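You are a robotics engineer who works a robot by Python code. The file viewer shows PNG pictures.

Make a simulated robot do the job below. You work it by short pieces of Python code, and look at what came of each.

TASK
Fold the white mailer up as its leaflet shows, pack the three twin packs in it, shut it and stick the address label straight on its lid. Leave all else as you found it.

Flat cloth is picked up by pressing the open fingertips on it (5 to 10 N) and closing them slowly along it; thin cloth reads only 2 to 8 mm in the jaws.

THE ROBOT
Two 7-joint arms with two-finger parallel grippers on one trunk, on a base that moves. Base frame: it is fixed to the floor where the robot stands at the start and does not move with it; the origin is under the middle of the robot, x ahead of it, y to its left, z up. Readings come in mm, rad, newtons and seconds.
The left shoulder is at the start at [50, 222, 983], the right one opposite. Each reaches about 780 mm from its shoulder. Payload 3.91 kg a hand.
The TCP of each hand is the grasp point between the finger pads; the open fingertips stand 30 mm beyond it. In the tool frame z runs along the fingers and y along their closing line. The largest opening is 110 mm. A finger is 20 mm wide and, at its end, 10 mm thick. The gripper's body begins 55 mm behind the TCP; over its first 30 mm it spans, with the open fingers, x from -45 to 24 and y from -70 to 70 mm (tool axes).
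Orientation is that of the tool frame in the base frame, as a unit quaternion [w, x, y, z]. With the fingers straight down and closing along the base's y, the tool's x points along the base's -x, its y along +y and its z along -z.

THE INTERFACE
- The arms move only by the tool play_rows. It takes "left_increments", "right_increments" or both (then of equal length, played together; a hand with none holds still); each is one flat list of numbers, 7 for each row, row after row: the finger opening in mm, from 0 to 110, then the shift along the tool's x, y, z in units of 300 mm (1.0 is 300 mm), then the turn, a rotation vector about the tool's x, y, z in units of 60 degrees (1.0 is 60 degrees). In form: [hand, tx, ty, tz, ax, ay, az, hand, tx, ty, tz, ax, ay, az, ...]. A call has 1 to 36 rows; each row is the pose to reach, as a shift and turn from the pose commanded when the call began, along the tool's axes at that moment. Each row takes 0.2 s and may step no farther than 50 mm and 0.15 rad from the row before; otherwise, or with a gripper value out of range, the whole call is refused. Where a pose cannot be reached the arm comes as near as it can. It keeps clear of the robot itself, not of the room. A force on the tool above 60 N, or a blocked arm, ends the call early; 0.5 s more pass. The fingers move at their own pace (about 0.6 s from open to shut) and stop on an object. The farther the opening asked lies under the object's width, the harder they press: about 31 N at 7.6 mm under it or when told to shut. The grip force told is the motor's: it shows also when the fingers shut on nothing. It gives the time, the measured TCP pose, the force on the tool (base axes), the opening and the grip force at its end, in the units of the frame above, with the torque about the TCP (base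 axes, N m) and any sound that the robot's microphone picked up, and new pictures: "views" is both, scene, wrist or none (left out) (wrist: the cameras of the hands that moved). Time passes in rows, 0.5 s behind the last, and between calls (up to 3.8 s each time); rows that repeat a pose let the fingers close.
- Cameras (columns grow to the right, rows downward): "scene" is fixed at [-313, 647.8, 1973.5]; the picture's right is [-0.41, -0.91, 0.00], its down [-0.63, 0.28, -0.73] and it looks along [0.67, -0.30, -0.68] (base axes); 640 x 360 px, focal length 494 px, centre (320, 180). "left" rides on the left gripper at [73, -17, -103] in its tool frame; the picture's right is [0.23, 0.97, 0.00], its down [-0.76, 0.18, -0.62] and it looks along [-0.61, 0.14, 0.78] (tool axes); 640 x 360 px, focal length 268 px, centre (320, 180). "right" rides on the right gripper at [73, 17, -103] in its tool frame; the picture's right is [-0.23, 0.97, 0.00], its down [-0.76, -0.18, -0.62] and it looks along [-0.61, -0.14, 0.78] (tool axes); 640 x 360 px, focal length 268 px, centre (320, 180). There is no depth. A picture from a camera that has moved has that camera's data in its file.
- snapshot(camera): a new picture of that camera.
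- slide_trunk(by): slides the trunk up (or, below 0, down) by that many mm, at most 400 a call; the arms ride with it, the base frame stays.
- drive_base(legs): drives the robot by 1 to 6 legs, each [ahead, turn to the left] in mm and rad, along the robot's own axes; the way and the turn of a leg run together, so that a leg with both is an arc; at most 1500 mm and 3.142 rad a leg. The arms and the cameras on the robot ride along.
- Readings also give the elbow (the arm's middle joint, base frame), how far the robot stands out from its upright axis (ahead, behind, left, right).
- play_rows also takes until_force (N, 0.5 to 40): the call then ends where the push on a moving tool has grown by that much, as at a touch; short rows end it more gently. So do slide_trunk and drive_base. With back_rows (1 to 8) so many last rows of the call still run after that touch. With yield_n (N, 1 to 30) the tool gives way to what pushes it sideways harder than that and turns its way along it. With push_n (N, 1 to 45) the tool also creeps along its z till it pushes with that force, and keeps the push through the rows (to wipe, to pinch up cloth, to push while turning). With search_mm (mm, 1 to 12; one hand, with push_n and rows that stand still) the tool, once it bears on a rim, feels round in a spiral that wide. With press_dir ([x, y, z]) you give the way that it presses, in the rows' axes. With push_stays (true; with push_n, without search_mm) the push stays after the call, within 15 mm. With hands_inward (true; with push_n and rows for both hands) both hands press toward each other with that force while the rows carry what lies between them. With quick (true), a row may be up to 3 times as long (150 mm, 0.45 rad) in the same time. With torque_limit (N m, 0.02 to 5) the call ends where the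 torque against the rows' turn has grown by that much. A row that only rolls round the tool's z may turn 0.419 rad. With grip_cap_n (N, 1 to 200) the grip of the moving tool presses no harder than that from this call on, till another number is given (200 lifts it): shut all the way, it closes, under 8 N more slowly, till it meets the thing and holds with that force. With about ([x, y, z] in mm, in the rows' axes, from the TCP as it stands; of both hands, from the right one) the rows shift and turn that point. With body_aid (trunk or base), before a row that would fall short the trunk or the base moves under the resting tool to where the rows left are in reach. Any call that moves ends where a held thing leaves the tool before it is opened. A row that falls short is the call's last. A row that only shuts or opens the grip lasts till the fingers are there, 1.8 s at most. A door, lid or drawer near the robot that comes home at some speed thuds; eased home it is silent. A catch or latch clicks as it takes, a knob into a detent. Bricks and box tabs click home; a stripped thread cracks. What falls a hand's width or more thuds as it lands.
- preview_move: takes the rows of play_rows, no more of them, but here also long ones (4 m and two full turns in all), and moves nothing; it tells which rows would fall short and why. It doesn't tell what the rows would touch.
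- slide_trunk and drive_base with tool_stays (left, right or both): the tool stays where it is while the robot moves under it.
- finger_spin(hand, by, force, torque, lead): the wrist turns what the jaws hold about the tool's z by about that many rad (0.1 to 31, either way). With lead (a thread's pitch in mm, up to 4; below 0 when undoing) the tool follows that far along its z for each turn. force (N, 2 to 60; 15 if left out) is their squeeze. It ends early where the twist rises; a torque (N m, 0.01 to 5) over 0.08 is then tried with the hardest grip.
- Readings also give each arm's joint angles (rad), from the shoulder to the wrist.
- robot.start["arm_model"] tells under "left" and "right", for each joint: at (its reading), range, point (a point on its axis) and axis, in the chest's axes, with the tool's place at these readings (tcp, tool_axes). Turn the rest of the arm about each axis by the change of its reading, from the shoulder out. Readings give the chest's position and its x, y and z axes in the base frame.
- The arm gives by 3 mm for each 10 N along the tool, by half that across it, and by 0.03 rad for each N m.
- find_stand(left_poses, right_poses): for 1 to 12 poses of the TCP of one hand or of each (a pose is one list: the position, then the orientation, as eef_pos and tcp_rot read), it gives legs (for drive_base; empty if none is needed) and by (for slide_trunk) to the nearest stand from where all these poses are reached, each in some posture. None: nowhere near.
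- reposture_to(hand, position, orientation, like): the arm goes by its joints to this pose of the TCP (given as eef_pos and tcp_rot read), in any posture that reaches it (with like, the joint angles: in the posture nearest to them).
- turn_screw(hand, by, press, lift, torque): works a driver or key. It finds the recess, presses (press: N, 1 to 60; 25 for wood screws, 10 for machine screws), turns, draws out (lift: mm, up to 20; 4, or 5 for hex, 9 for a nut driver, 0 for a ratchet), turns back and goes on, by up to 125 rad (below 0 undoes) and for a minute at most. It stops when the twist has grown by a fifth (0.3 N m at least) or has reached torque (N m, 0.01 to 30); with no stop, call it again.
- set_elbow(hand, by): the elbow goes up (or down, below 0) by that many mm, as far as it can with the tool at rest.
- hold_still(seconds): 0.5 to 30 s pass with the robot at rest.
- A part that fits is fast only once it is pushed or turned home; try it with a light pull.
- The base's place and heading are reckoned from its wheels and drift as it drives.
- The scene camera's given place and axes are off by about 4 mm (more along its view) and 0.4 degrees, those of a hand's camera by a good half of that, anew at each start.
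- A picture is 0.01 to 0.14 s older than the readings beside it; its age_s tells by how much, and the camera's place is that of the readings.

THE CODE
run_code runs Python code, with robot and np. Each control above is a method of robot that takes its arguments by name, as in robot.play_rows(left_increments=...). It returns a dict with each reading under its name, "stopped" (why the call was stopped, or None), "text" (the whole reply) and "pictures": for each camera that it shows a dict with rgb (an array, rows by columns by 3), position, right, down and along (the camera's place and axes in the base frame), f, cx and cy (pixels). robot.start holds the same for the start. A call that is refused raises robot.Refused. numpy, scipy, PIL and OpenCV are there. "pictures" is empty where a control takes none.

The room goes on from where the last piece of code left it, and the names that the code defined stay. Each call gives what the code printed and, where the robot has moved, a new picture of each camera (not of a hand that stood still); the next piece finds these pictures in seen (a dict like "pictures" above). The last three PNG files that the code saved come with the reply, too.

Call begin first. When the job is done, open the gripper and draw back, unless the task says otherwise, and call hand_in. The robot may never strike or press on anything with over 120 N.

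Request:
begin()

```text
The code runs in /workdir/runs/start0.
clock: 0.0
left_eef_pos: [406.2, 319.8, 1085.1]
left_tcp_rot: [0.0, -0.001, 1.0, 0.0]
left_contact_force: [0.9, 0.7, -0.1]
left_ft_torque: [-0.02, -0.03, 0.02]
left_gripper_width: 110.0
left_grasp_force: 0.1
left_joint angles: [-0.36, 2.405, 0.707, 1.421, 2.325, -1.815, 0.398]
left_elbow: [143.5, 413.5, 1193.6]
right_eef_pos: [372.1, -355.4, 1025.2]
right_tcp_rot: [0.0, 0.001, 1.0, 0.0]
right_contact_force: [0.5, 1.3, -0.4]
right_ft_torque: [0.02, -0.02, 0.03]
right_gripper_width: 110.0
right_grasp_force: 0.1
right_joint angles: [-0.175, 2.264, 0.45, 1.686, 2.276, -1.67, 0.377]
right_elbow: [102.4, -446.6, 1174.1]
trunk travel left (down, up): [-225.0, 257.0]
robot x, y, heading: [2.1, 3.0, -0.003]
stands out: [450.0, 293.0, 485.0, 518.0]
chest position: [0.4, -0.1, 983.3]
chest axes: [[1.0, 0.0, 0.0], [0.0, 1.0, 0.0], [0.0, 0.0, 1.0]]
at 0 s; pictures: scene, right, left
```

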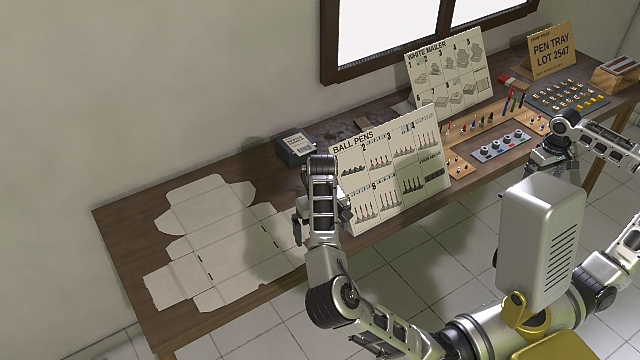

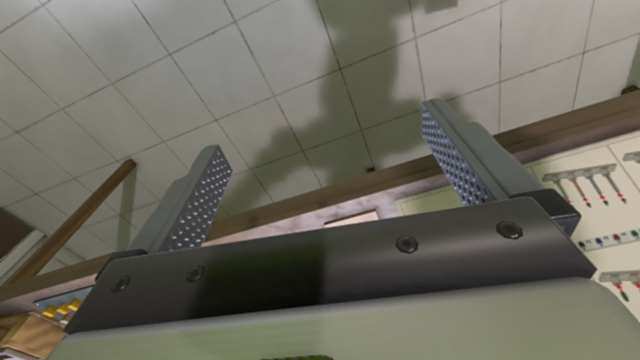

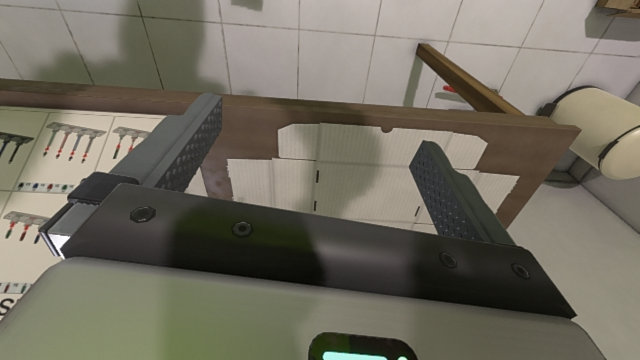

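```python
import numpy as np, cv2
from PIL import Image
print(robot.start.keys())
print(robot.start['arm_model'])
p=robot.start['pictures']['scene']
print({k:v for k,v in p.items() if k!='rgb'})
im=Image.fromarray(p['rgb'])
im.resize((1920,1080),Image.LANCZOS).save('s.png')
im.crop((380,10,640,190)).resize((1560,1080),Image.LANCZOS).save('s2.png')
im.crop((120,110,380,330)).resize((1300,1100),Image.LANCZOS).save('s3.png')
```

```text
dict_keys(['stopped', 'text', 'clock', 'left_eef_pos', 'left_tcp_rot', 'left_contact_force', 'left_ft_torque', 'left_gripper_width', 'left_grasp_force', 'left_joint angles', 'left_elbow', 'right_eef_pos', 'right_tcp_rot', 'right_contact_force', 'right_ft_torque', 'right_gripper_width', 'right_grasp_force', 'right_joint angles', 'right_elbow', 'trunk travel left (down, up)', 'robot x, y, heading', 'stands out', 'chest position', 'chest axes', 'pictures', 'arm_model'])
{'left': {'at': [-0.36024, 2.40559, 0.70633, 1.42017, 2.32548, -1.81462, 0.39794], 'range': [[-1.15192, 2.96706], [-0.40143, 2.56563], [-2.56563, 2.56563], [0.03491, 2.51327], [-2.86234, 2.86234], [-2.00713, 2.00713], [-3.00197, 3.00197]], 'point': [[50.0, 157.8, 0.0], [50.0, 222.2, 0.0], [73.3, 282.2, 61.9], [145.0, 412.4, 209.2], [230.1, 392.6, 244.8], [405.3, 319.2, 292.2], [405.4, 319.2, 237.2]], 'axis': [[0.0, -1.0, 0.0], [0.9358, 0.0, -0.3524], [-0.2612, -0.6713, -0.6936], [0.4274, 0.5639, -0.7067], [-0.8949, 0.3749, -0.2421], [-0.3863, -0.9224, -0.0002], [-0.0006, 0.0001, 1.0]], 'slides': [False, False, False, False, False, False, False], 'tcp': [405.5, 319.1, 102.2], 'tool_axes': [[-1.0, -0.0013, -0.0006], [-0.0013, 1.0, -0.0001], [0.0006, -0.0001, -1.0]]}, 'right': {'at': [-0.17436, 2.26456, 0.45047, 1.68634, 2.27643, -1.66993, 0.37699], 'range': [[-1.15192, 2.96706],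 [-0.40143, 2.56563], [-2.56563, 2.56563], [0.03491, 2.51327], [-2.86234, 2.86234], [-2.00713, 2.00713], [-3.00197, 3.00197]], 'point': [[50.0, -157.8, 0.0], [50.0, -222.2, 0.0], [59.9, -290.9, 56.2], [101.9, -445.5, 190.9], [191.6, -426.5, 213.0], [372.9, -355.0, 232.5], [372.9, -355.0, 177.5]], 'axis': [[0.0, -1.0, 0.0], [-0.9848, 0.0, 0.1735], [0.111, -0.7689, 0.6297], [-0.3086, 0.5757, 0.7572], [0.9256, 0.3651, 0.0997], [0.3669, -0.9303, 0.0003], [0.0008, 0.0, -1.0]], 'slides': [False, False, False, False, False, False, False], 'tcp': [373.0, -355.0, 42.5], 'tool_axes': [[-1.0, 0.0014, -0.0008], [0.0014, 1.0, 0.0], [0.0008, 0.0, -1.0]]}}
{'position': array([-313. ,  647.8, 1973.5]), 'right': array([-0.4078, -0.9131,  0.    ]), 'down': array([-0.6253,  0.2792, -0.7287]), 'along': array([ 0.6654, -0.2971, -0.6848]), 'f': 494.5, 'cx': 320.0, 'cy': 180.0, 'age_s': 0.084}
at 0 s; pictures: s.png, s2.png, s3.png
```

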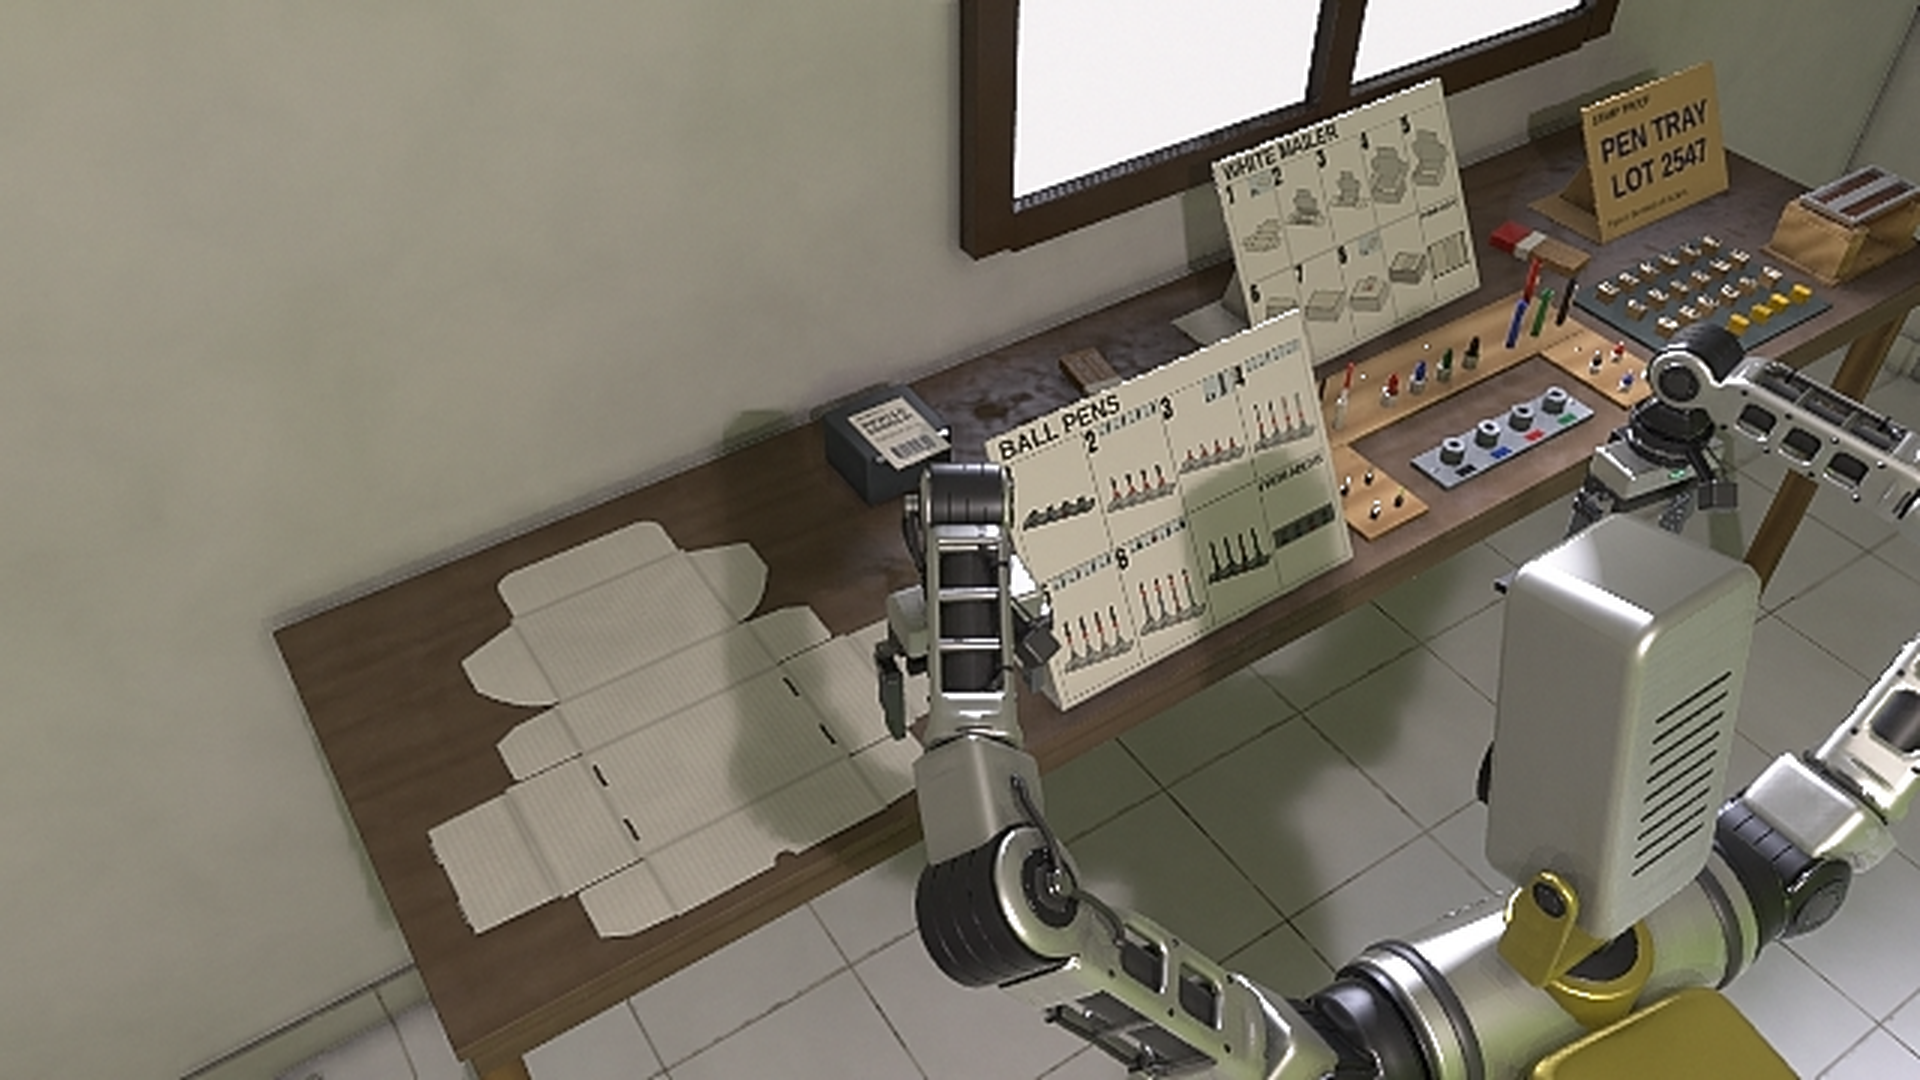

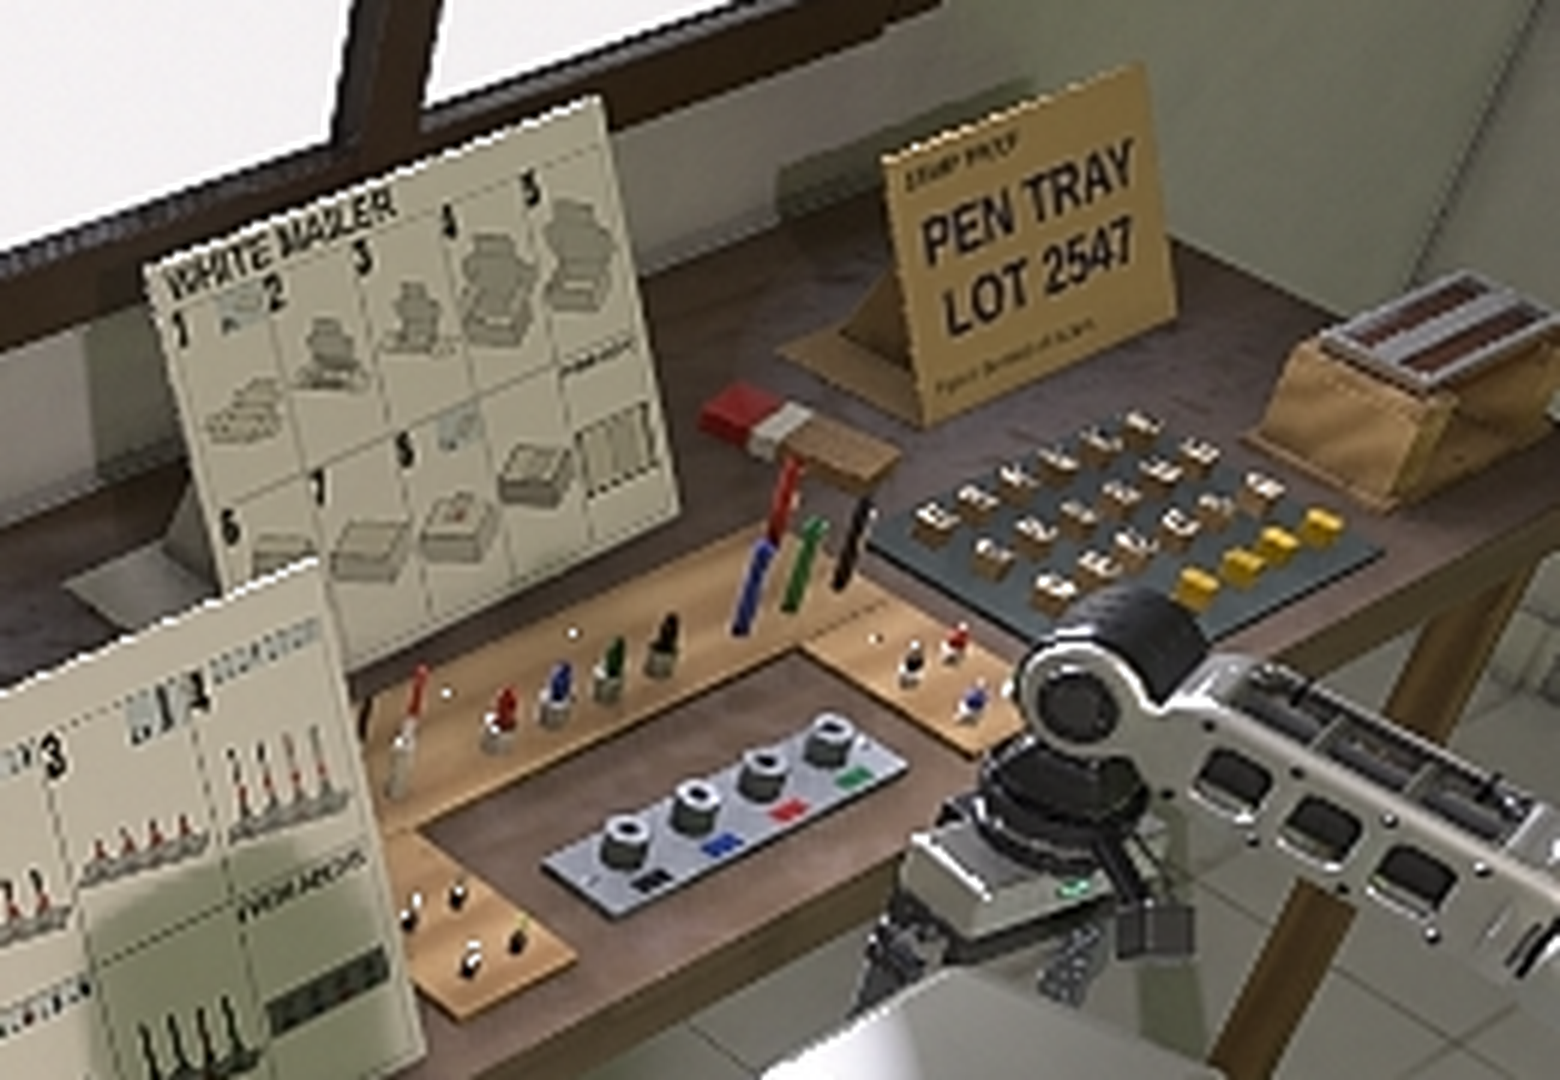

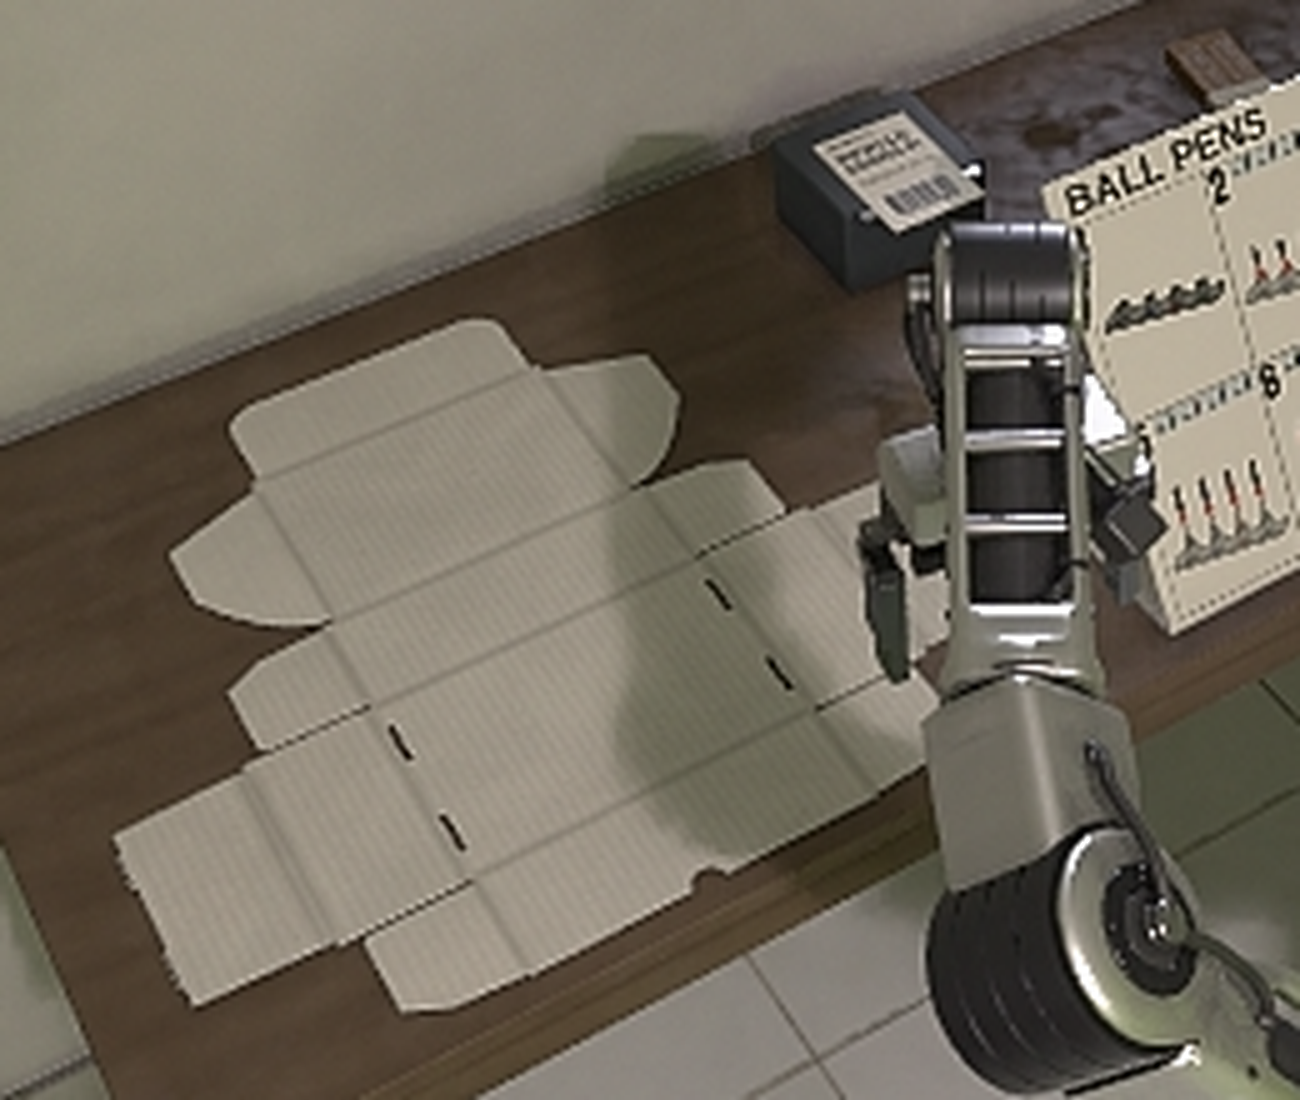

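```python
lib = r'''
import numpy as np, cv2
from PIL import Image, ImageDraw
from scipy.spatial.transform import Rotation as Ro, Slerp
np.set_printoptions(precision=1, suppress=True, linewidth=160)
def q2R(q): return Ro.from_quat([q[1],q[2],q[3],q[0]]).as_matrix()
def R2q(R):
    q=Ro.from_matrix(R).as_quat(); return [float(q[3]),float(q[0]),float(q[1]),float(q[2])]
def rot(ax,deg):
    a={'x':[1,0,0],'y':[0,1,0],'z':[0,0,1]}[ax] if isinstance(ax,str) else ax
    a=np.array(a,float); a/=np.linalg.norm(a)
    return Ro.from_rotvec(a*np.radians(deg)).as_matrix()
RD=np.array([[-1,0,0],[0,1,0],[0,0,-1.]])
def frame(z,y):
    z=np.array(z,float); z/=np.linalg.norm(z); y=np.array(y,float); y=y-z*(y@z); y/=np.linalg.norm(y)
    return np.column_stack([np.cross(y,z),y,z])
def ray(c,u,v):
    d=np.array(c['along'])+np.array(c['right'])*(u-c['cx'])/c['f']+np.array(c['down'])*(v-c['cy'])/c['f']
    return np.array(c['position'],float), d/np.linalg.norm(d)
def onz(c,u,v,z):
    o,d=ray(c,u,v); return o+d*(z-o[2])/d[2]
def onplane(c,u,v,p,n):
    o,d=ray(c,u,v); n=np.array(n,float); return o+d*((np.array(p)-o)@n)/(d@n)
def proj(c,P):
    d=np.array(P,float)-np.array(c['position']); z=d@np.array(c['along'])
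    return np.stack([c['cx']+c['f']*(d@np.array(c['right']))/z, c['cy']+c['f']*(d@np.array(c['down']))/z],-1)
def tri(*obs):
    A=np.zeros((3,3)); b=np.zeros(3); rs=[]
    for c,u,v in obs:
        o,d=ray(c,u,v); M=np.eye(3)-np.outer(d,d); A+=M; b+=M@o; rs.append((o,M))
    P=np.linalg.solve(A,b)
    return P,[round(float(np.linalg.norm(M@(P-o))),1) for o,M in rs]
def save(c,name,box=None,s=2,flip=False,gain=None):
    a=c['rgb'] if isinstance(c,dict) else c
    if gain: a=np.clip(a.astype(float)*gain,0,255).astype(np.uint8)
    im=Image.fromarray(a)
    if box: im=im.crop(box)
    im=im.resize((int(im.width*s),int(im.height*s)),Image.BICUBIC)
    if flip: im=im.rotate(180)
    im.save(name)
def ortho(c,z,x0,x1,y0,y1,s=2,name=None,grid=20,gain=1.0):
    # top view: up=+x, left=+y
    H=int((x1-x0)*s); W=int((y1-y0)*s)
    X=x1-(np.arange(H)+.5)/s; Y=y1-(np.arange(W)+.5)/s
    YY,XX=np.meshgrid(Y,X); P=np.stack([XX,YY,np.full_like(XX,z)],-1)
    uv=proj(c,P).astype(np.float32)-0.5
    im=cv2.remap(c['rgb'],uv[...,0],uv[...,1],cv2.INTER_CUBIC)
    im=np.clip(im.astype(float)*gain,0,255).astype(np.uint8)
    I=Image.fromarray(im); d=ImageDraw.Draw(I,'RGBA')
    if grid:
        for x in range(int(np.ceil(x0/grid)*grid),int(x1)+1,grid):
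            d.line([(0,(x1-x)*s),(W,(x1-x)*s)],fill=(0,255,255,45)); d.text((2,(x1-x)*s-10),str(x),fill=(255,255,0,255))
        for y in range(int(np.ceil(y0/grid)*grid),int(y1)+1,grid):
            d.line([((y1-y)*s,0),((y1-y)*s,H)],fill=(0,255,255,45)); d.text(((y1-y)*s+1,2),str(y),fill=(255,255,0,255))
    if name: I.save(name)
    return im
'''
open('lib.py','w').write(lib); exec(lib)
S0=robot.start['pictures']['scene']; L0=robot.start['pictures']['left']; R0=robot.start['pictures']['right']
# table near-left corner: scene (155,353); left cam (580,127)
print(tri((S0,154.5,353),(L0,579,127)))
# notch
print(tri((S0,262,285),(L0,386,130)))
print({k:v for k,v in L0.items() if k!='rgb'})
save(L0,'l.png',s=3,flip=True)
```

```text
(array([439.4, 785.2, 766.8]), [3.2, 3.2])
(array([519.2, 461.4, 773.2]), [2.0, 2.0])
{'position': array([ 331.9,  302.3, 1187.8]), 'right': array([-0.2,  1. , -0. ]), 'down': array([0.8, 0.2, 0.6]), 'along': array([ 0.6,  0.1, -0.8]), 'f': 268.3, 'cx': 320.0, 'cy': 180.0, 'age_s': 0.027}
at 0 s; pictures: l.png
```

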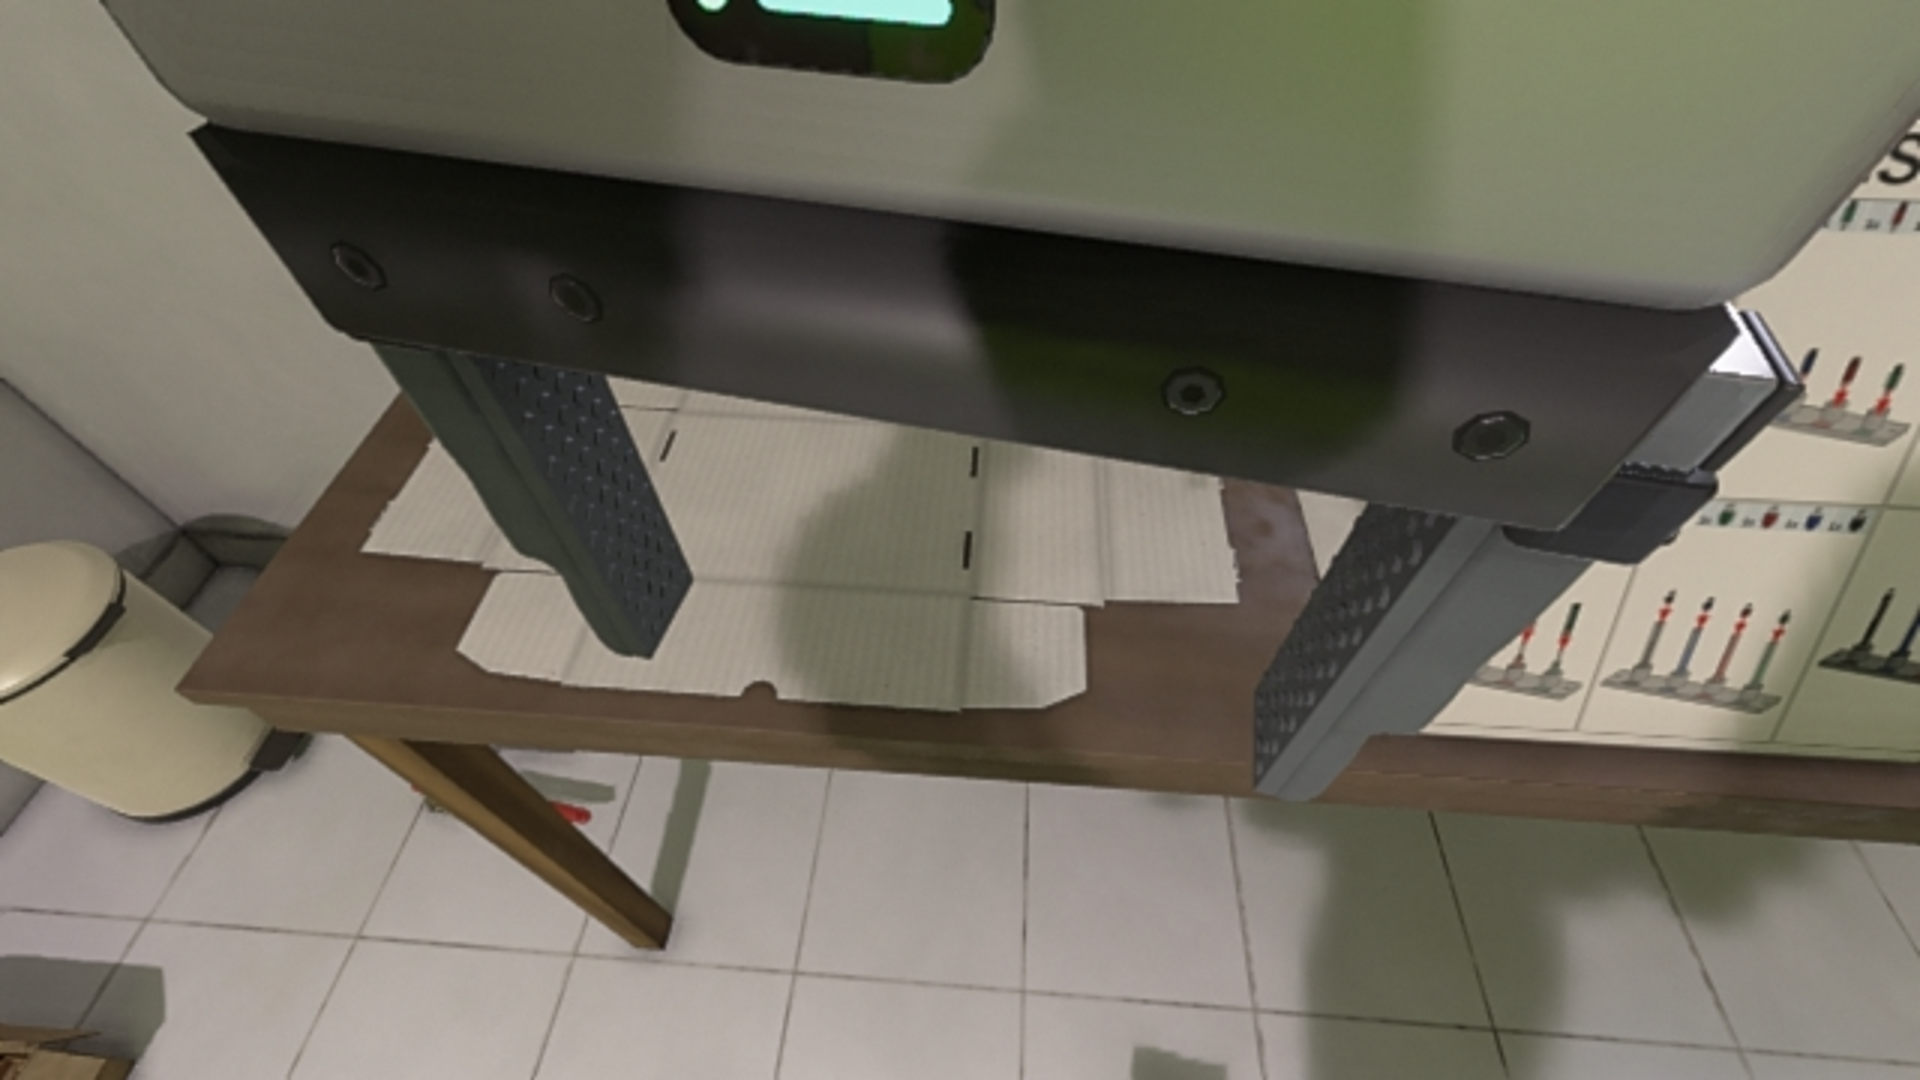

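```python
ortho(S0,770,400,1150,-1300,850,s=0.9,name='o.png',grid=100,gain=1.3)
ortho(S0,772,420,1000,100,820,s=2,name='o2.png',grid=20,gain=1.3)
for n,(u,v) in dict(mailerTL=(404,53),mailerTR=(480,26),mailerBR=(493,96),pensBL=(354,236),pensBR=(451,186),lab=(289,168)).items():
    print(n,onz(S0,u,v,770))
```

```text
mailerTL [1517.  -619.2  770. ]
mailerTR [ 1601.  -1138.3   770. ]
mailerBR [1036.2 -776.6  770. ]
pensBL [575.6 132.9 770. ]
pensBR [ 640.9 -281.5  770. ]
lab [960.9 202.9 770. ]
at 0 s; pictures: o.png, o2.png
```

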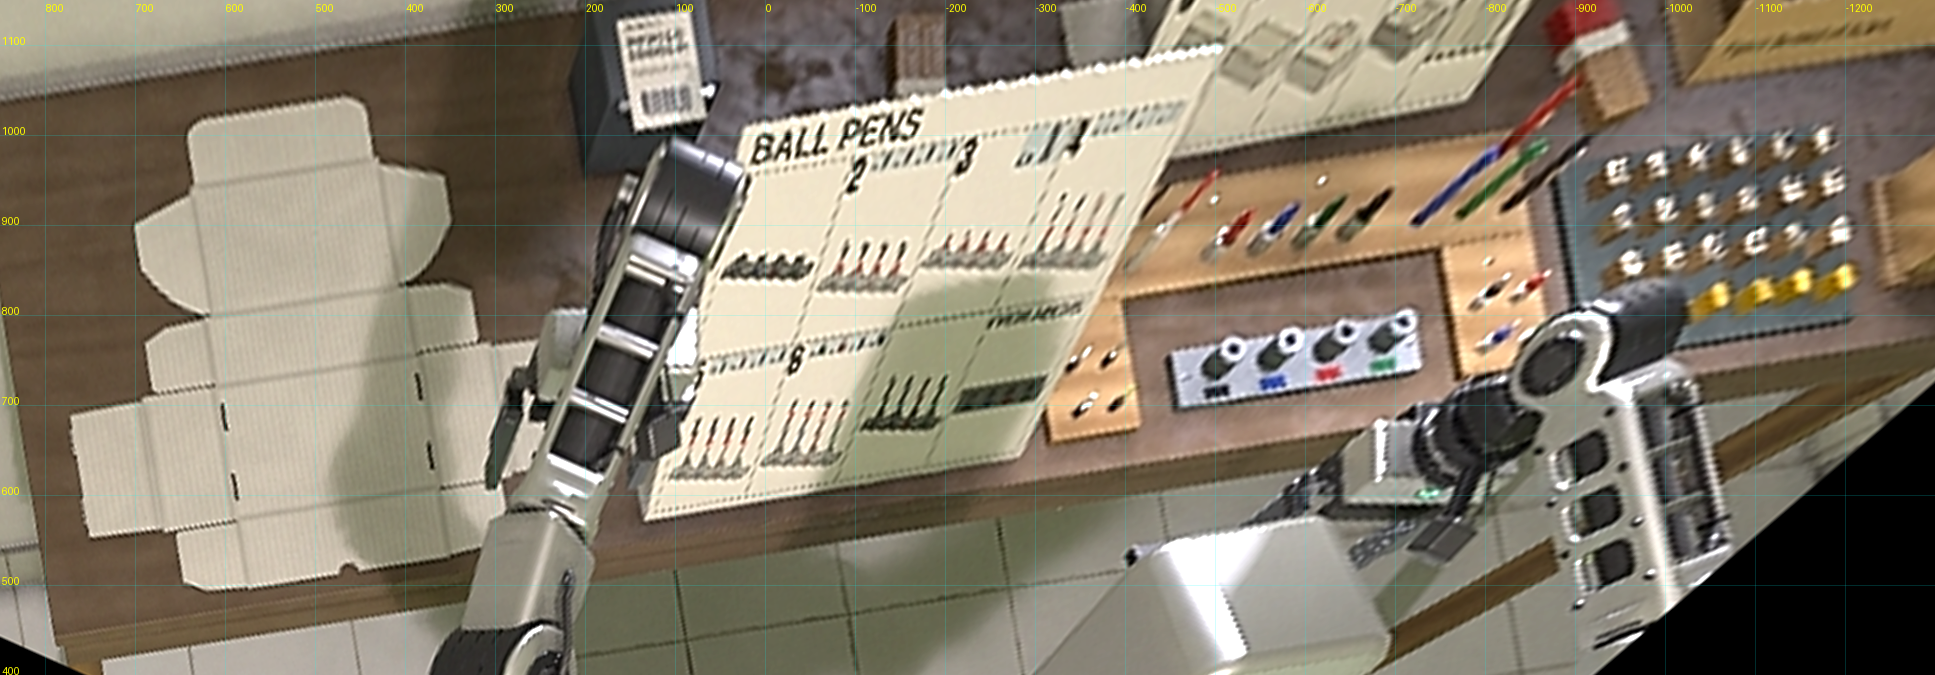

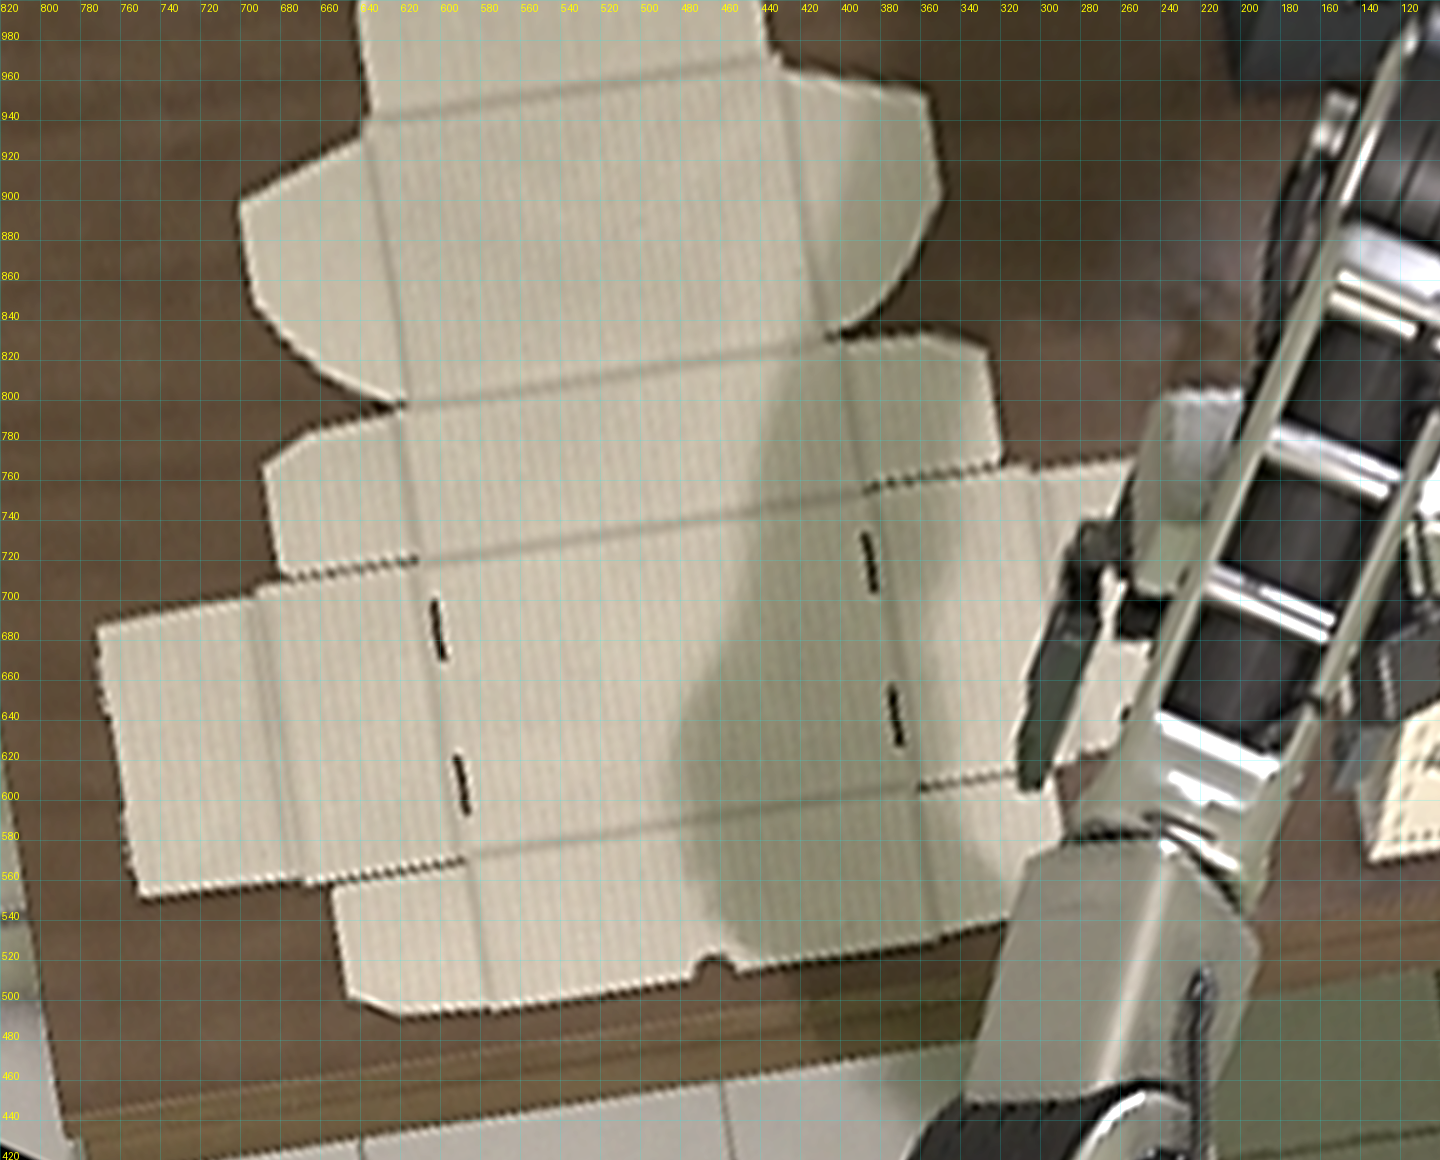

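```python
lib2 = r'''
H={'L':'left','R':'right'}
st=dict(robot.start) if 'st' not in globals() else st
def meas(h): return np.array(st[H[h]+'_eef_pos'],float), q2R(st[H[h]+'_tcp_rot'])
if 'cmd' not in globals():
    cmd={h:meas(h) for h in 'LR'}; grip={'L':110.,'R':110.}
def sync(hs='LR'):
    for h in hs: cmd[h]=meas(h)
def upd(r):
    global st
    st={**st,**r}; return r
def rep(r=None,hs='LR'):
    if r is not None:
        t=r.get('text','')
        keys=set(k for k in r.keys())
        ex=[l for l in t.split('\n') if l.split(':')[0] not in keys]
        if r.get('stopped'): print('STOP',r['stopped'])
        if ex: print('  |',' / '.join(ex)[:700])
        for k in r:
            if 'sound' in k or 'hear' in k: print('  ',k,r[k])
    for h in hs:
        p,R=meas(h); n=H[h]
        e=Ro.from_matrix(cmd[h][1].T@R).magnitude()
        print(f" {h} p={toB(p)} d={vB(p-cmd[h][0])} e={e:.3f} F={vB(st[n+'_contact_force'])} w={st[n+'_gripper_width']} g={st[n+'_grasp_force']}")
# work frame (identity till set)
if 'WO' not in globals(): WO=np.zeros(3); WR=np.eye(3)
def toB(p): return WR.T@(np.array(p,float)-WO)
def vB(v): return WR.T@np.array(v,float)
def fromB(p): return WO+WR@np.array(p,float)
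def cur(h): return toB(cmd[h][0]), WR.T@cmd[h][1]
def now(h):
    p,R=meas(h); return toB(p), WR.T@R
def camB(c):
    d=dict(c); d['position']=toB(c['position'])
    for k in ('right','down','along'): d[k]=vB(c[k])
    return d
def interp(a,b,t):
    p=a[0]+(b[0]-a[0])*t
    R=a[1]@Ro.from_rotvec(Ro.from_matrix(a[1].T@b[1]).as_rotvec()*t).as_matrix()
    return p,R
def rows_of(h,poses):
    p0,R0=cmd[h]; out=[]
    for p,R,g in poses:
        out+= [float(np.clip(g,0,110))]+list(R0.T@(p-p0)/300)+list(Ro.from_matrix(R0.T@R).as_rotvec()/np.radians(60))
    return [float(x) for x in out]
def plan(L=None,R=None,step=35,ast=0.12,hold=0):
    # L,R : lists of (p,R,g) waypoints in work frame (None = keep); same length
    W={h:w for h,w in (('L',L),('R',R)) if w is not None}
    for h in W:
        if isinstance(W[h],tuple): W[h]=[W[h]]
    n=max(len(w) for w in W.values())
    last={h:(cmd[h][0],cmd[h][1],grip[h]) for h in W}; out={h:[] for h in W}
    for i in range(n):
        tg={}; k=1
        for h in W:
            w=W[h][i] if i<len(W[h]) else (None,None,None)
            w=tuple(w)+(None,)*(3-len(w))
            p=last[h][0] if w[0] is None else fromB(w[0]); Rr=last[h][1] if w[1] is None else WR@w[1]; g=last[h][2] if w[2] is None else w[2]
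            tg[h]=(p,Rr,g)
            k=max(k,int(np.ceil(np.linalg.norm(p-last[h][0])/step-1e-6)),int(np.ceil(Ro.from_matrix(last[h][1].T@Rr).magnitude()/ast-1e-6)))
        for h in W:
            for j in range(1,k+1):
                p,Rr=interp(last[h],tg[h],j/k); out[h].append((p,Rr,last[h][2]+(tg[h][2]-last[h][2])*j/k))
            last[h]=tg[h]
    for h in W: out[h]+=[out[h][-1]]*hold
    return out
def go(L=None,R=None,step=35,ast=0.12,hold=0,quiet=False,chunk=36,**kw):
    out=plan(L,R,step,ast,hold); n=len(next(iter(out.values())))
    for i in range(0,n,chunk):
        a={H[h]+'_increments':rows_of(h,out[h][i:i+chunk]) for h in out}
        r=upd(robot.play_rows(**a,**kw))
        for h in out:
            e=out[h][i:i+chunk][-1]; cmd[h]=(e[0],e[1]); grip[h]=e[2]
        bad=bool(r.get('stopped'))
        if bad or 'push_n' in kw or 'yield_n' in kw: sync(''.join(out))
        if not quiet or bad: rep(r,''.join(out))
        if bad: break
    return r
def pv(L=None,R=None,step=35,ast=0.12):
    out=plan(L,R,step,ast); n=len(next(iter(out.values())))
    idx=sorted(set(np.linspace(0,n-1,min(n,36)).round().astype(int)))
    r=robot.preview_move(**{H[h]+'_increments':rows_of(h,[out[h][i] for i in idx]) for h in out})
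    print(len(idx),'rows:',r['text']); return r
def snap(n):
    r=robot.snapshot(camera=n); return camB(r['pictures'][n])
def drive(legs,**kw):
    r=upd(robot.drive_base(legs=legs,**kw)); sync(); rep(r); print(st['robot x, y, heading'],st['stands out']); return r
def trunk(by,**kw):
    r=upd(robot.slide_trunk(by=by,**kw)); sync(); rep(r); print(st['chest position'],st['trunk travel left (down, up)']); return r
def repo(h,p,R,like=None):
    a=dict(hand=H[h],position=[float(x) for x in fromB(p)],orientation=R2q(WR@R))
    if like is not None: a['like']=[float(x) for x in like]
    r=upd(robot.reposture_to(**a)); cmd[h]=(fromB(p),WR@R); rep(r,h); print(st[H[h]+'_joint angles']); return r
'''
open('lib2.py','w').write(lib2); exec(lib2)
Rl=rot('z',-30)@rot('y',-25)@RD
pv(L=([560,250,1200],Rl,110))
r=go(L=([560,250,1200],Rl,110))
print(r['text'])
```

```text
6 rows: left hand would fall short: row 4, 5, 6 (row 4: joint 2 at its end (1 is at the shoulder); short by 9.0 mm and 0.035 rad; the last pose is in reach with the trunk moved by 100.0 mm; with body_aid the robot looks for a place from which the rows are in reach)
 L p=[ 500.1  276.5 1158.8] d=[-59.9  26.5 -41.2] e=0.257 F=[ 0.4 -0.1 -0.8] w=110.0 g=0.1
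clock: 1.6
left_eef_pos: [500.1, 276.5, 1158.8]
left_tcp_rot: [0.134, 0.157, 0.978, -0.035]
left_contact_force: [0.4, -0.1, -0.8]
left_ft_torque: [-0.01, -0.01, 0.0]
left_gripper_width: 110.0
left_grasp_force: 0.1
left_joint angles: [-0.801, 2.564, 1.473, 0.895, 1.913, -1.944, 0.082]
left_elbow: [240.1, 368.4, 1163.3]
left hand out of reach, approached as far as the arm can: row 4 (row 4: joint 2 at its end (1 is at the shoulder); short by 10.0 mm and 0.035 rad)
right_eef_pos: [372.0, -355.4, 1025.3]
right_tcp_rot: [0.0, 0.001, 1.0, 0.0]
right_contact_force: [1.1, -0.6, -0.1]
right_ft_torque: [0.02, -0.01, -0.01]
right_gripper_width: 110.0
right_grasp_force: 0.1
right_joint angles: [-0.175, 2.265, 0.452, 1.684, 2.278, -1.672, 0.375]
right_elbow: [101.2, -445.1, 1173.1]
left joints allow a turn about the tool's z of: [2.967, -2.793]
trunk travel left (down, up): [-225.0, 257.0]
robot x, y, heading: [2.1, 3.0, -0.003]
stands out: [537.0, 293.0, 427.0, 518.0]
chest position: [-0.1, 0.5, 981.7]
chest axes: [[1.0, 0.0, 0.0002], [0.0, 1.0, 0.0001], [-0.0002, -0.0001, 1.0]]
at 2 s; pictures: scene, left
```

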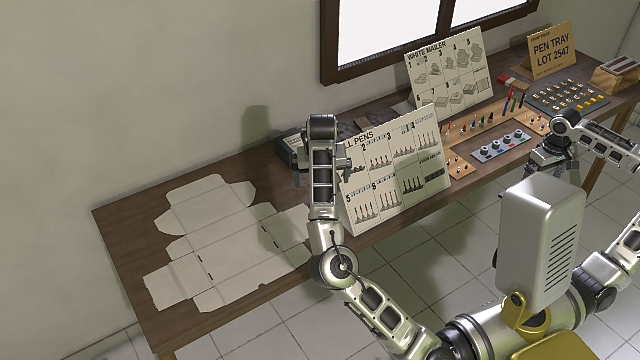

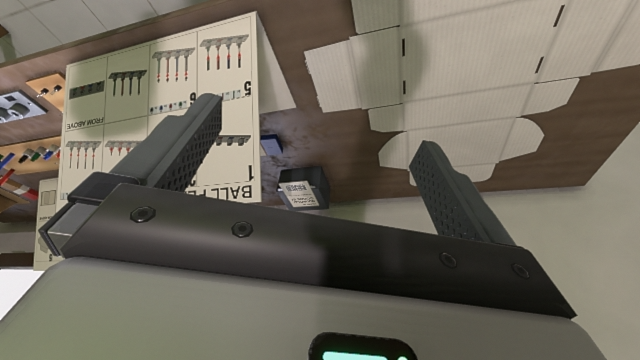

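```python
lib2=lib2.replace("bad=bool(r.get('stopped'))","bad=bool(r.get('stopped')) or 'out of reach' in r['text']")
lib2=lib2.replace("ex=[l for l in t.split('\\n') if l.split(':')[0] not in keys]","ex=[l for l in t.split('\\n') if l.split(':')[0] not in keys and 'joints allow' not in l and not l.startswith('at ')]")
open('lib2.py','w').write(lib2); exec(lib2)
sync()
trunk(200)
Rl=rot('z',-30)@rot('y',-25)@RD
pv(L=([690,200,1200],Rl,110))
```

```text
L p=[ 501.3  277.  1357.3] d=[0. 0. 0.] e=0.000 F=[-0.5  0.2  0.4] w=110.0 g=0.3
 R p=[ 373.2 -355.3 1225.4] d=[0. 0. 0.] e=0.000 F=[-0.5  0.  -0.7] w=110.0 g=0.0
[0.5, 0.1, 1181.7] [-425.0, 57.0]
8 rows: left hand would fall short: row 1, 2, 3, 4, 5, 6, 7, 8 (row 1: joint 2 at its end (1 is at the shoulder); short by 22.0 mm and 0.017 rad; the last pose is in reach with the trunk moved by 50.0 mm; with body_aid the robot looks for a place from which the rows are in reach)
at 5 s; pictures: scene, right, left
```

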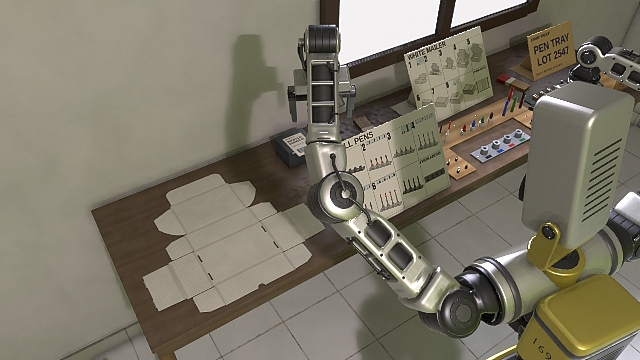

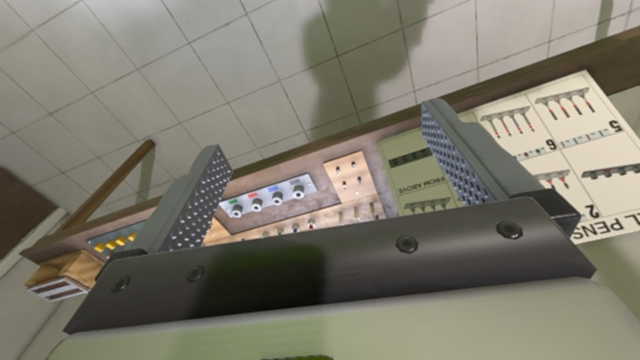

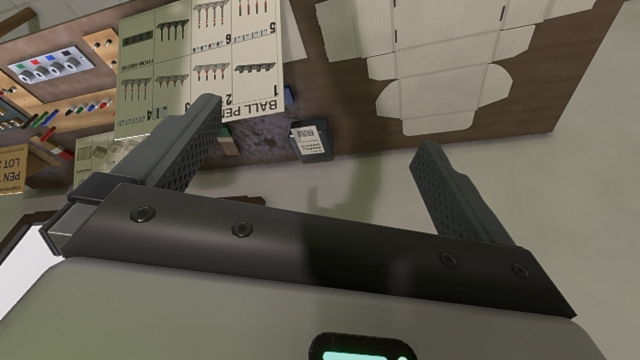

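```python
lib3 = r'''
from scipy.optimize import least_squares
AM={h:robot.start['arm_model'][H[h]] for h in 'LR'}
for h in AM:
    AM[h]={k:np.array(v,float) for k,v in AM[h].items()}
    AM[h]['axis']/=np.linalg.norm(AM[h]['axis'],axis=1)[:,None]
def _rod(a,t):
    K=np.array([[0,-a[2],a[1]],[a[2],0,-a[0]],[-a[1],a[0],0]]); return np.eye(3)+np.sin(t)*K+(1-np.cos(t))*K@K
def fk(h,q,pts=False):
    m=AM[h]; R=np.eye(3); t=np.zeros(3); P=[]
    for i in range(7):
        P.append(R@m['point'][i]+t)
        Ri=_rod(m['axis'][i],q[i]-m['at'][i]); ti=m['point'][i]-Ri@m['point'][i]
        t=R@ti+t; R=R@Ri
    p=R@m['tcp']+t; Rt=R@m['tool_axes'].T
    return (p,Rt,np.array(P)) if pts else (p,Rt)
def chest(): return np.array(st['chest position'],float), np.array(st['chest axes'],float).T
def ikc(h,p,R,q0,mid=0.0):
    m=AM[h]; lo,hi=m['range'][:,0]+0.03,m['range'][:,1]-0.03
    c=(lo+hi)/2; w=(hi-lo)/2
    def f(q):
        pp,RR=fk(h,q)
        return np.r_[(pp-p)/5,Ro.from_matrix(R.T@RR).as_rotvec()*40,mid*((q-c)/w)**3,0.01*(q-q0)]
    s=least_squares(f,np.clip(q0,lo+1e-3,hi-1e-3),bounds=(lo,hi),max_nfev=60)
    pp,RR=fk(h,s.x)
    return s.x,np.linalg.norm(pp-p),Ro.from_matrix(R.T@RR).magnitude()
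def ikall(h,pB,RB,n=12,ch=None,show=True):
    cp,cR=ch or chest()
    p=cR.T@(fromB(pB)-cp); R=cR.T@WR@RB
    m=AM[h]; rng=np.random.default_rng(0); out=[]
    for i in range(n):
        q0=np.array(st[H[h]+'_joint angles']) if i==0 else rng.uniform(m['range'][:,0],m['range'][:,1])*0.8
        q,e,ea=ikc(h,p,R,q0,mid=0.3)
        if e<3 and ea<0.02 and not any(np.abs(q-o).max()<0.3 for o in out): out.append(q)
    if show:
        for q in out:
            mg=np.minimum(q-m['range'][:,0],m['range'][:,1]-q)
            print('  ',h,np.round(q,2).tolist(),'margin %.2f j%d'%(mg.min(),mg.argmin()+1),'elbow',toB(cp+cR@fk(h,q,True)[2][3]))
        if not out: print('  none')
    return out
'''
open('lib3.py','w').write(lib3); exec(lib3)
cp,cR=chest()
for h in 'LR':
    p,R=fk(h,st[H[h]+'_joint angles']); print(cp+cR@p,meas(h)[0],Ro.from_matrix((cR@R).T@meas(h)[1]).magnitude())
    p,R,P=fk(h,np.zeros(7),True); print(p,R,P)
ikall('L',[690,200,1200],Rl)
ikall('L',[450,150,850],RD)
ikall('R',[450,-150,850],RD)
print(robot.set_elbow.__doc__)
```

```text
[ 501.4  276.8 1357.9] [ 501.3  277.  1357.3] 0.002717371030006386
[  50.1  222.1 -775.6] [[-1.  0.  0.]
 [ 0.  1.  0.]
 [-0.  0. -1.]] [[  50.   157.8    0. ]
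 [  50.   222.2    0. ]
 [  50.   222.1  -89.3]
 [  70.   222.2 -297.6]
 [  50.   222.1 -389.8]
 [  50.   222.1 -585.6]
 [  50.1  222.2 -640.6]]
[ 373.7 -355.1 1225. ] [ 373.2 -355.3 1225.4] 0.0008798306662088196
[  49.9 -222.2 -775.7] [[-1. -0. -0.]
 [-0.  1. -0.]
 [ 0. -0. -1.]] [[  50.  -157.8    0. ]
 [  50.  -222.2    0. ]
 [  50.  -222.1  -89.3]
 [  70.  -222.2 -297.7]
 [  50.  -222.2 -389.8]
 [  49.9 -222.2 -585.7]
 [  49.9 -222.2 -640.7]]
  none
   L [1.35, 0.62, -1.74, 1.63, -1.77, 1.29, -2.09] margin 0.72 j6 elbow [ 297.  380. 1124.]
   L [1.19, 0.63, -1.52, 1.63, 1.25, -1.42, 1.02] margin 0.59 j6 elbow [ 285.1  381.9 1089.7]
   R [1.35, 0.62, -1.74, 1.63, -1.77, 1.29, -2.09] margin 0.72 j6 elbow [ 296.9 -380.  1123.9]
   R [1.19, 0.63, -1.52, 1.63, 1.25, -1.42, 1.02] margin 0.59 j6 elbow [ 285.  -381.7 1089.3]
None
at 5 s; pictures: none, as the robot has not moved
```

```python
R45=rot('y',-45)@RD
print(R45)
for h,s in (('L',1),('R',-1)):
    ikall(h,[480,s*230,1180],R45,n=20)
```

```text
[[-0.7  0.   0.7]
 [ 0.   1.   0. ]
 [-0.7  0.  -0.7]]
   L [-0.55, 2.22, 0.85, 2.11, 1.41, -1.04, 1.18] margin 0.35 j2 elbow [ 161.   450.8 1338.5]
   L [1.53, 0.98, -1.02, 2.11, 1.12, -1.64, 0.99] margin 0.37 j6 elbow [ 229.8  460.7 1184.7]
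   L [1.99, 1.05, -1.57, 2.11, -1.89, 1.4, -2.06] margin 0.40 j4 elbow [ 200.9  471.  1248.8]
   L [-0.52, 2.23, 0.82, 2.11, -1.72, 1.02, -1.96] margin 0.33 j2 elbow [ 159.   448.3 1343.3]
   L [1.91, 1.05, -1.48, 2.11, 1.23, -1.43, 1.07] margin 0.40 j4 elbow [ 205.2  470.8 1238.9]
   R [-0.54, 2.22, 0.85, 2.11, 1.42, -1.04, 1.18] margin 0.35 j2 elbow [ 160.9 -450.5 1338.6]
   R [1.53, 0.98, -1.02, 2.11, 1.12, -1.64, 0.99] margin 0.37 j6 elbow [ 229.9 -460.4 1184.4]
   R [1.99, 1.05, -1.57, 2.11, -1.89, 1.4, -2.06] margin 0.40 j4 elbow [ 200.8 -471.  1248.6]
   R [-0.52, 2.23, 0.82, 2.11, -1.72, 1.02, -1.96] margin 0.33 j2 elbow [ 158.9 -448.3 1343.1]
   R [1.91, 1.05, -1.48, 2.11, 1.23, -1.43, 1.07] margin 0.40 j4 elbow [ 205.2 -470.7 1238.9]
at 5 s; pictures: none, as the robot has not moved
```

```python
like=[1.53,0.98,-1.02,2.11,1.12,-1.64,0.99]
for h,s in (('L',1),('R',-1)):
    try: repo(h,[490,s*230,1200],R45,like)
    except robot.Refused as e: print(e)
print(st['stands out'])
```

```text
L p=[ 489.5  230.3 1202.1] d=[-0.5  0.3  2.1] e=0.002 F=[ 0.1 -0.3  0.7] w=110.0 g=0.1
[1.592, 0.956, -1.049, 2.042, 1.143, -1.634, 0.958]
 R p=[ 489.1 -229.6 1200.2] d=[-0.9  0.4  0.2] e=0.004 F=[ 0.   0.1 -0.8] w=110.0 g=0.0
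[1.593, 0.96, -1.063, 2.049, 1.141, -1.627, 0.962]
[518.0, 293.0, 526.0, 526.0]
at 14 s; pictures: scene, right, left
```

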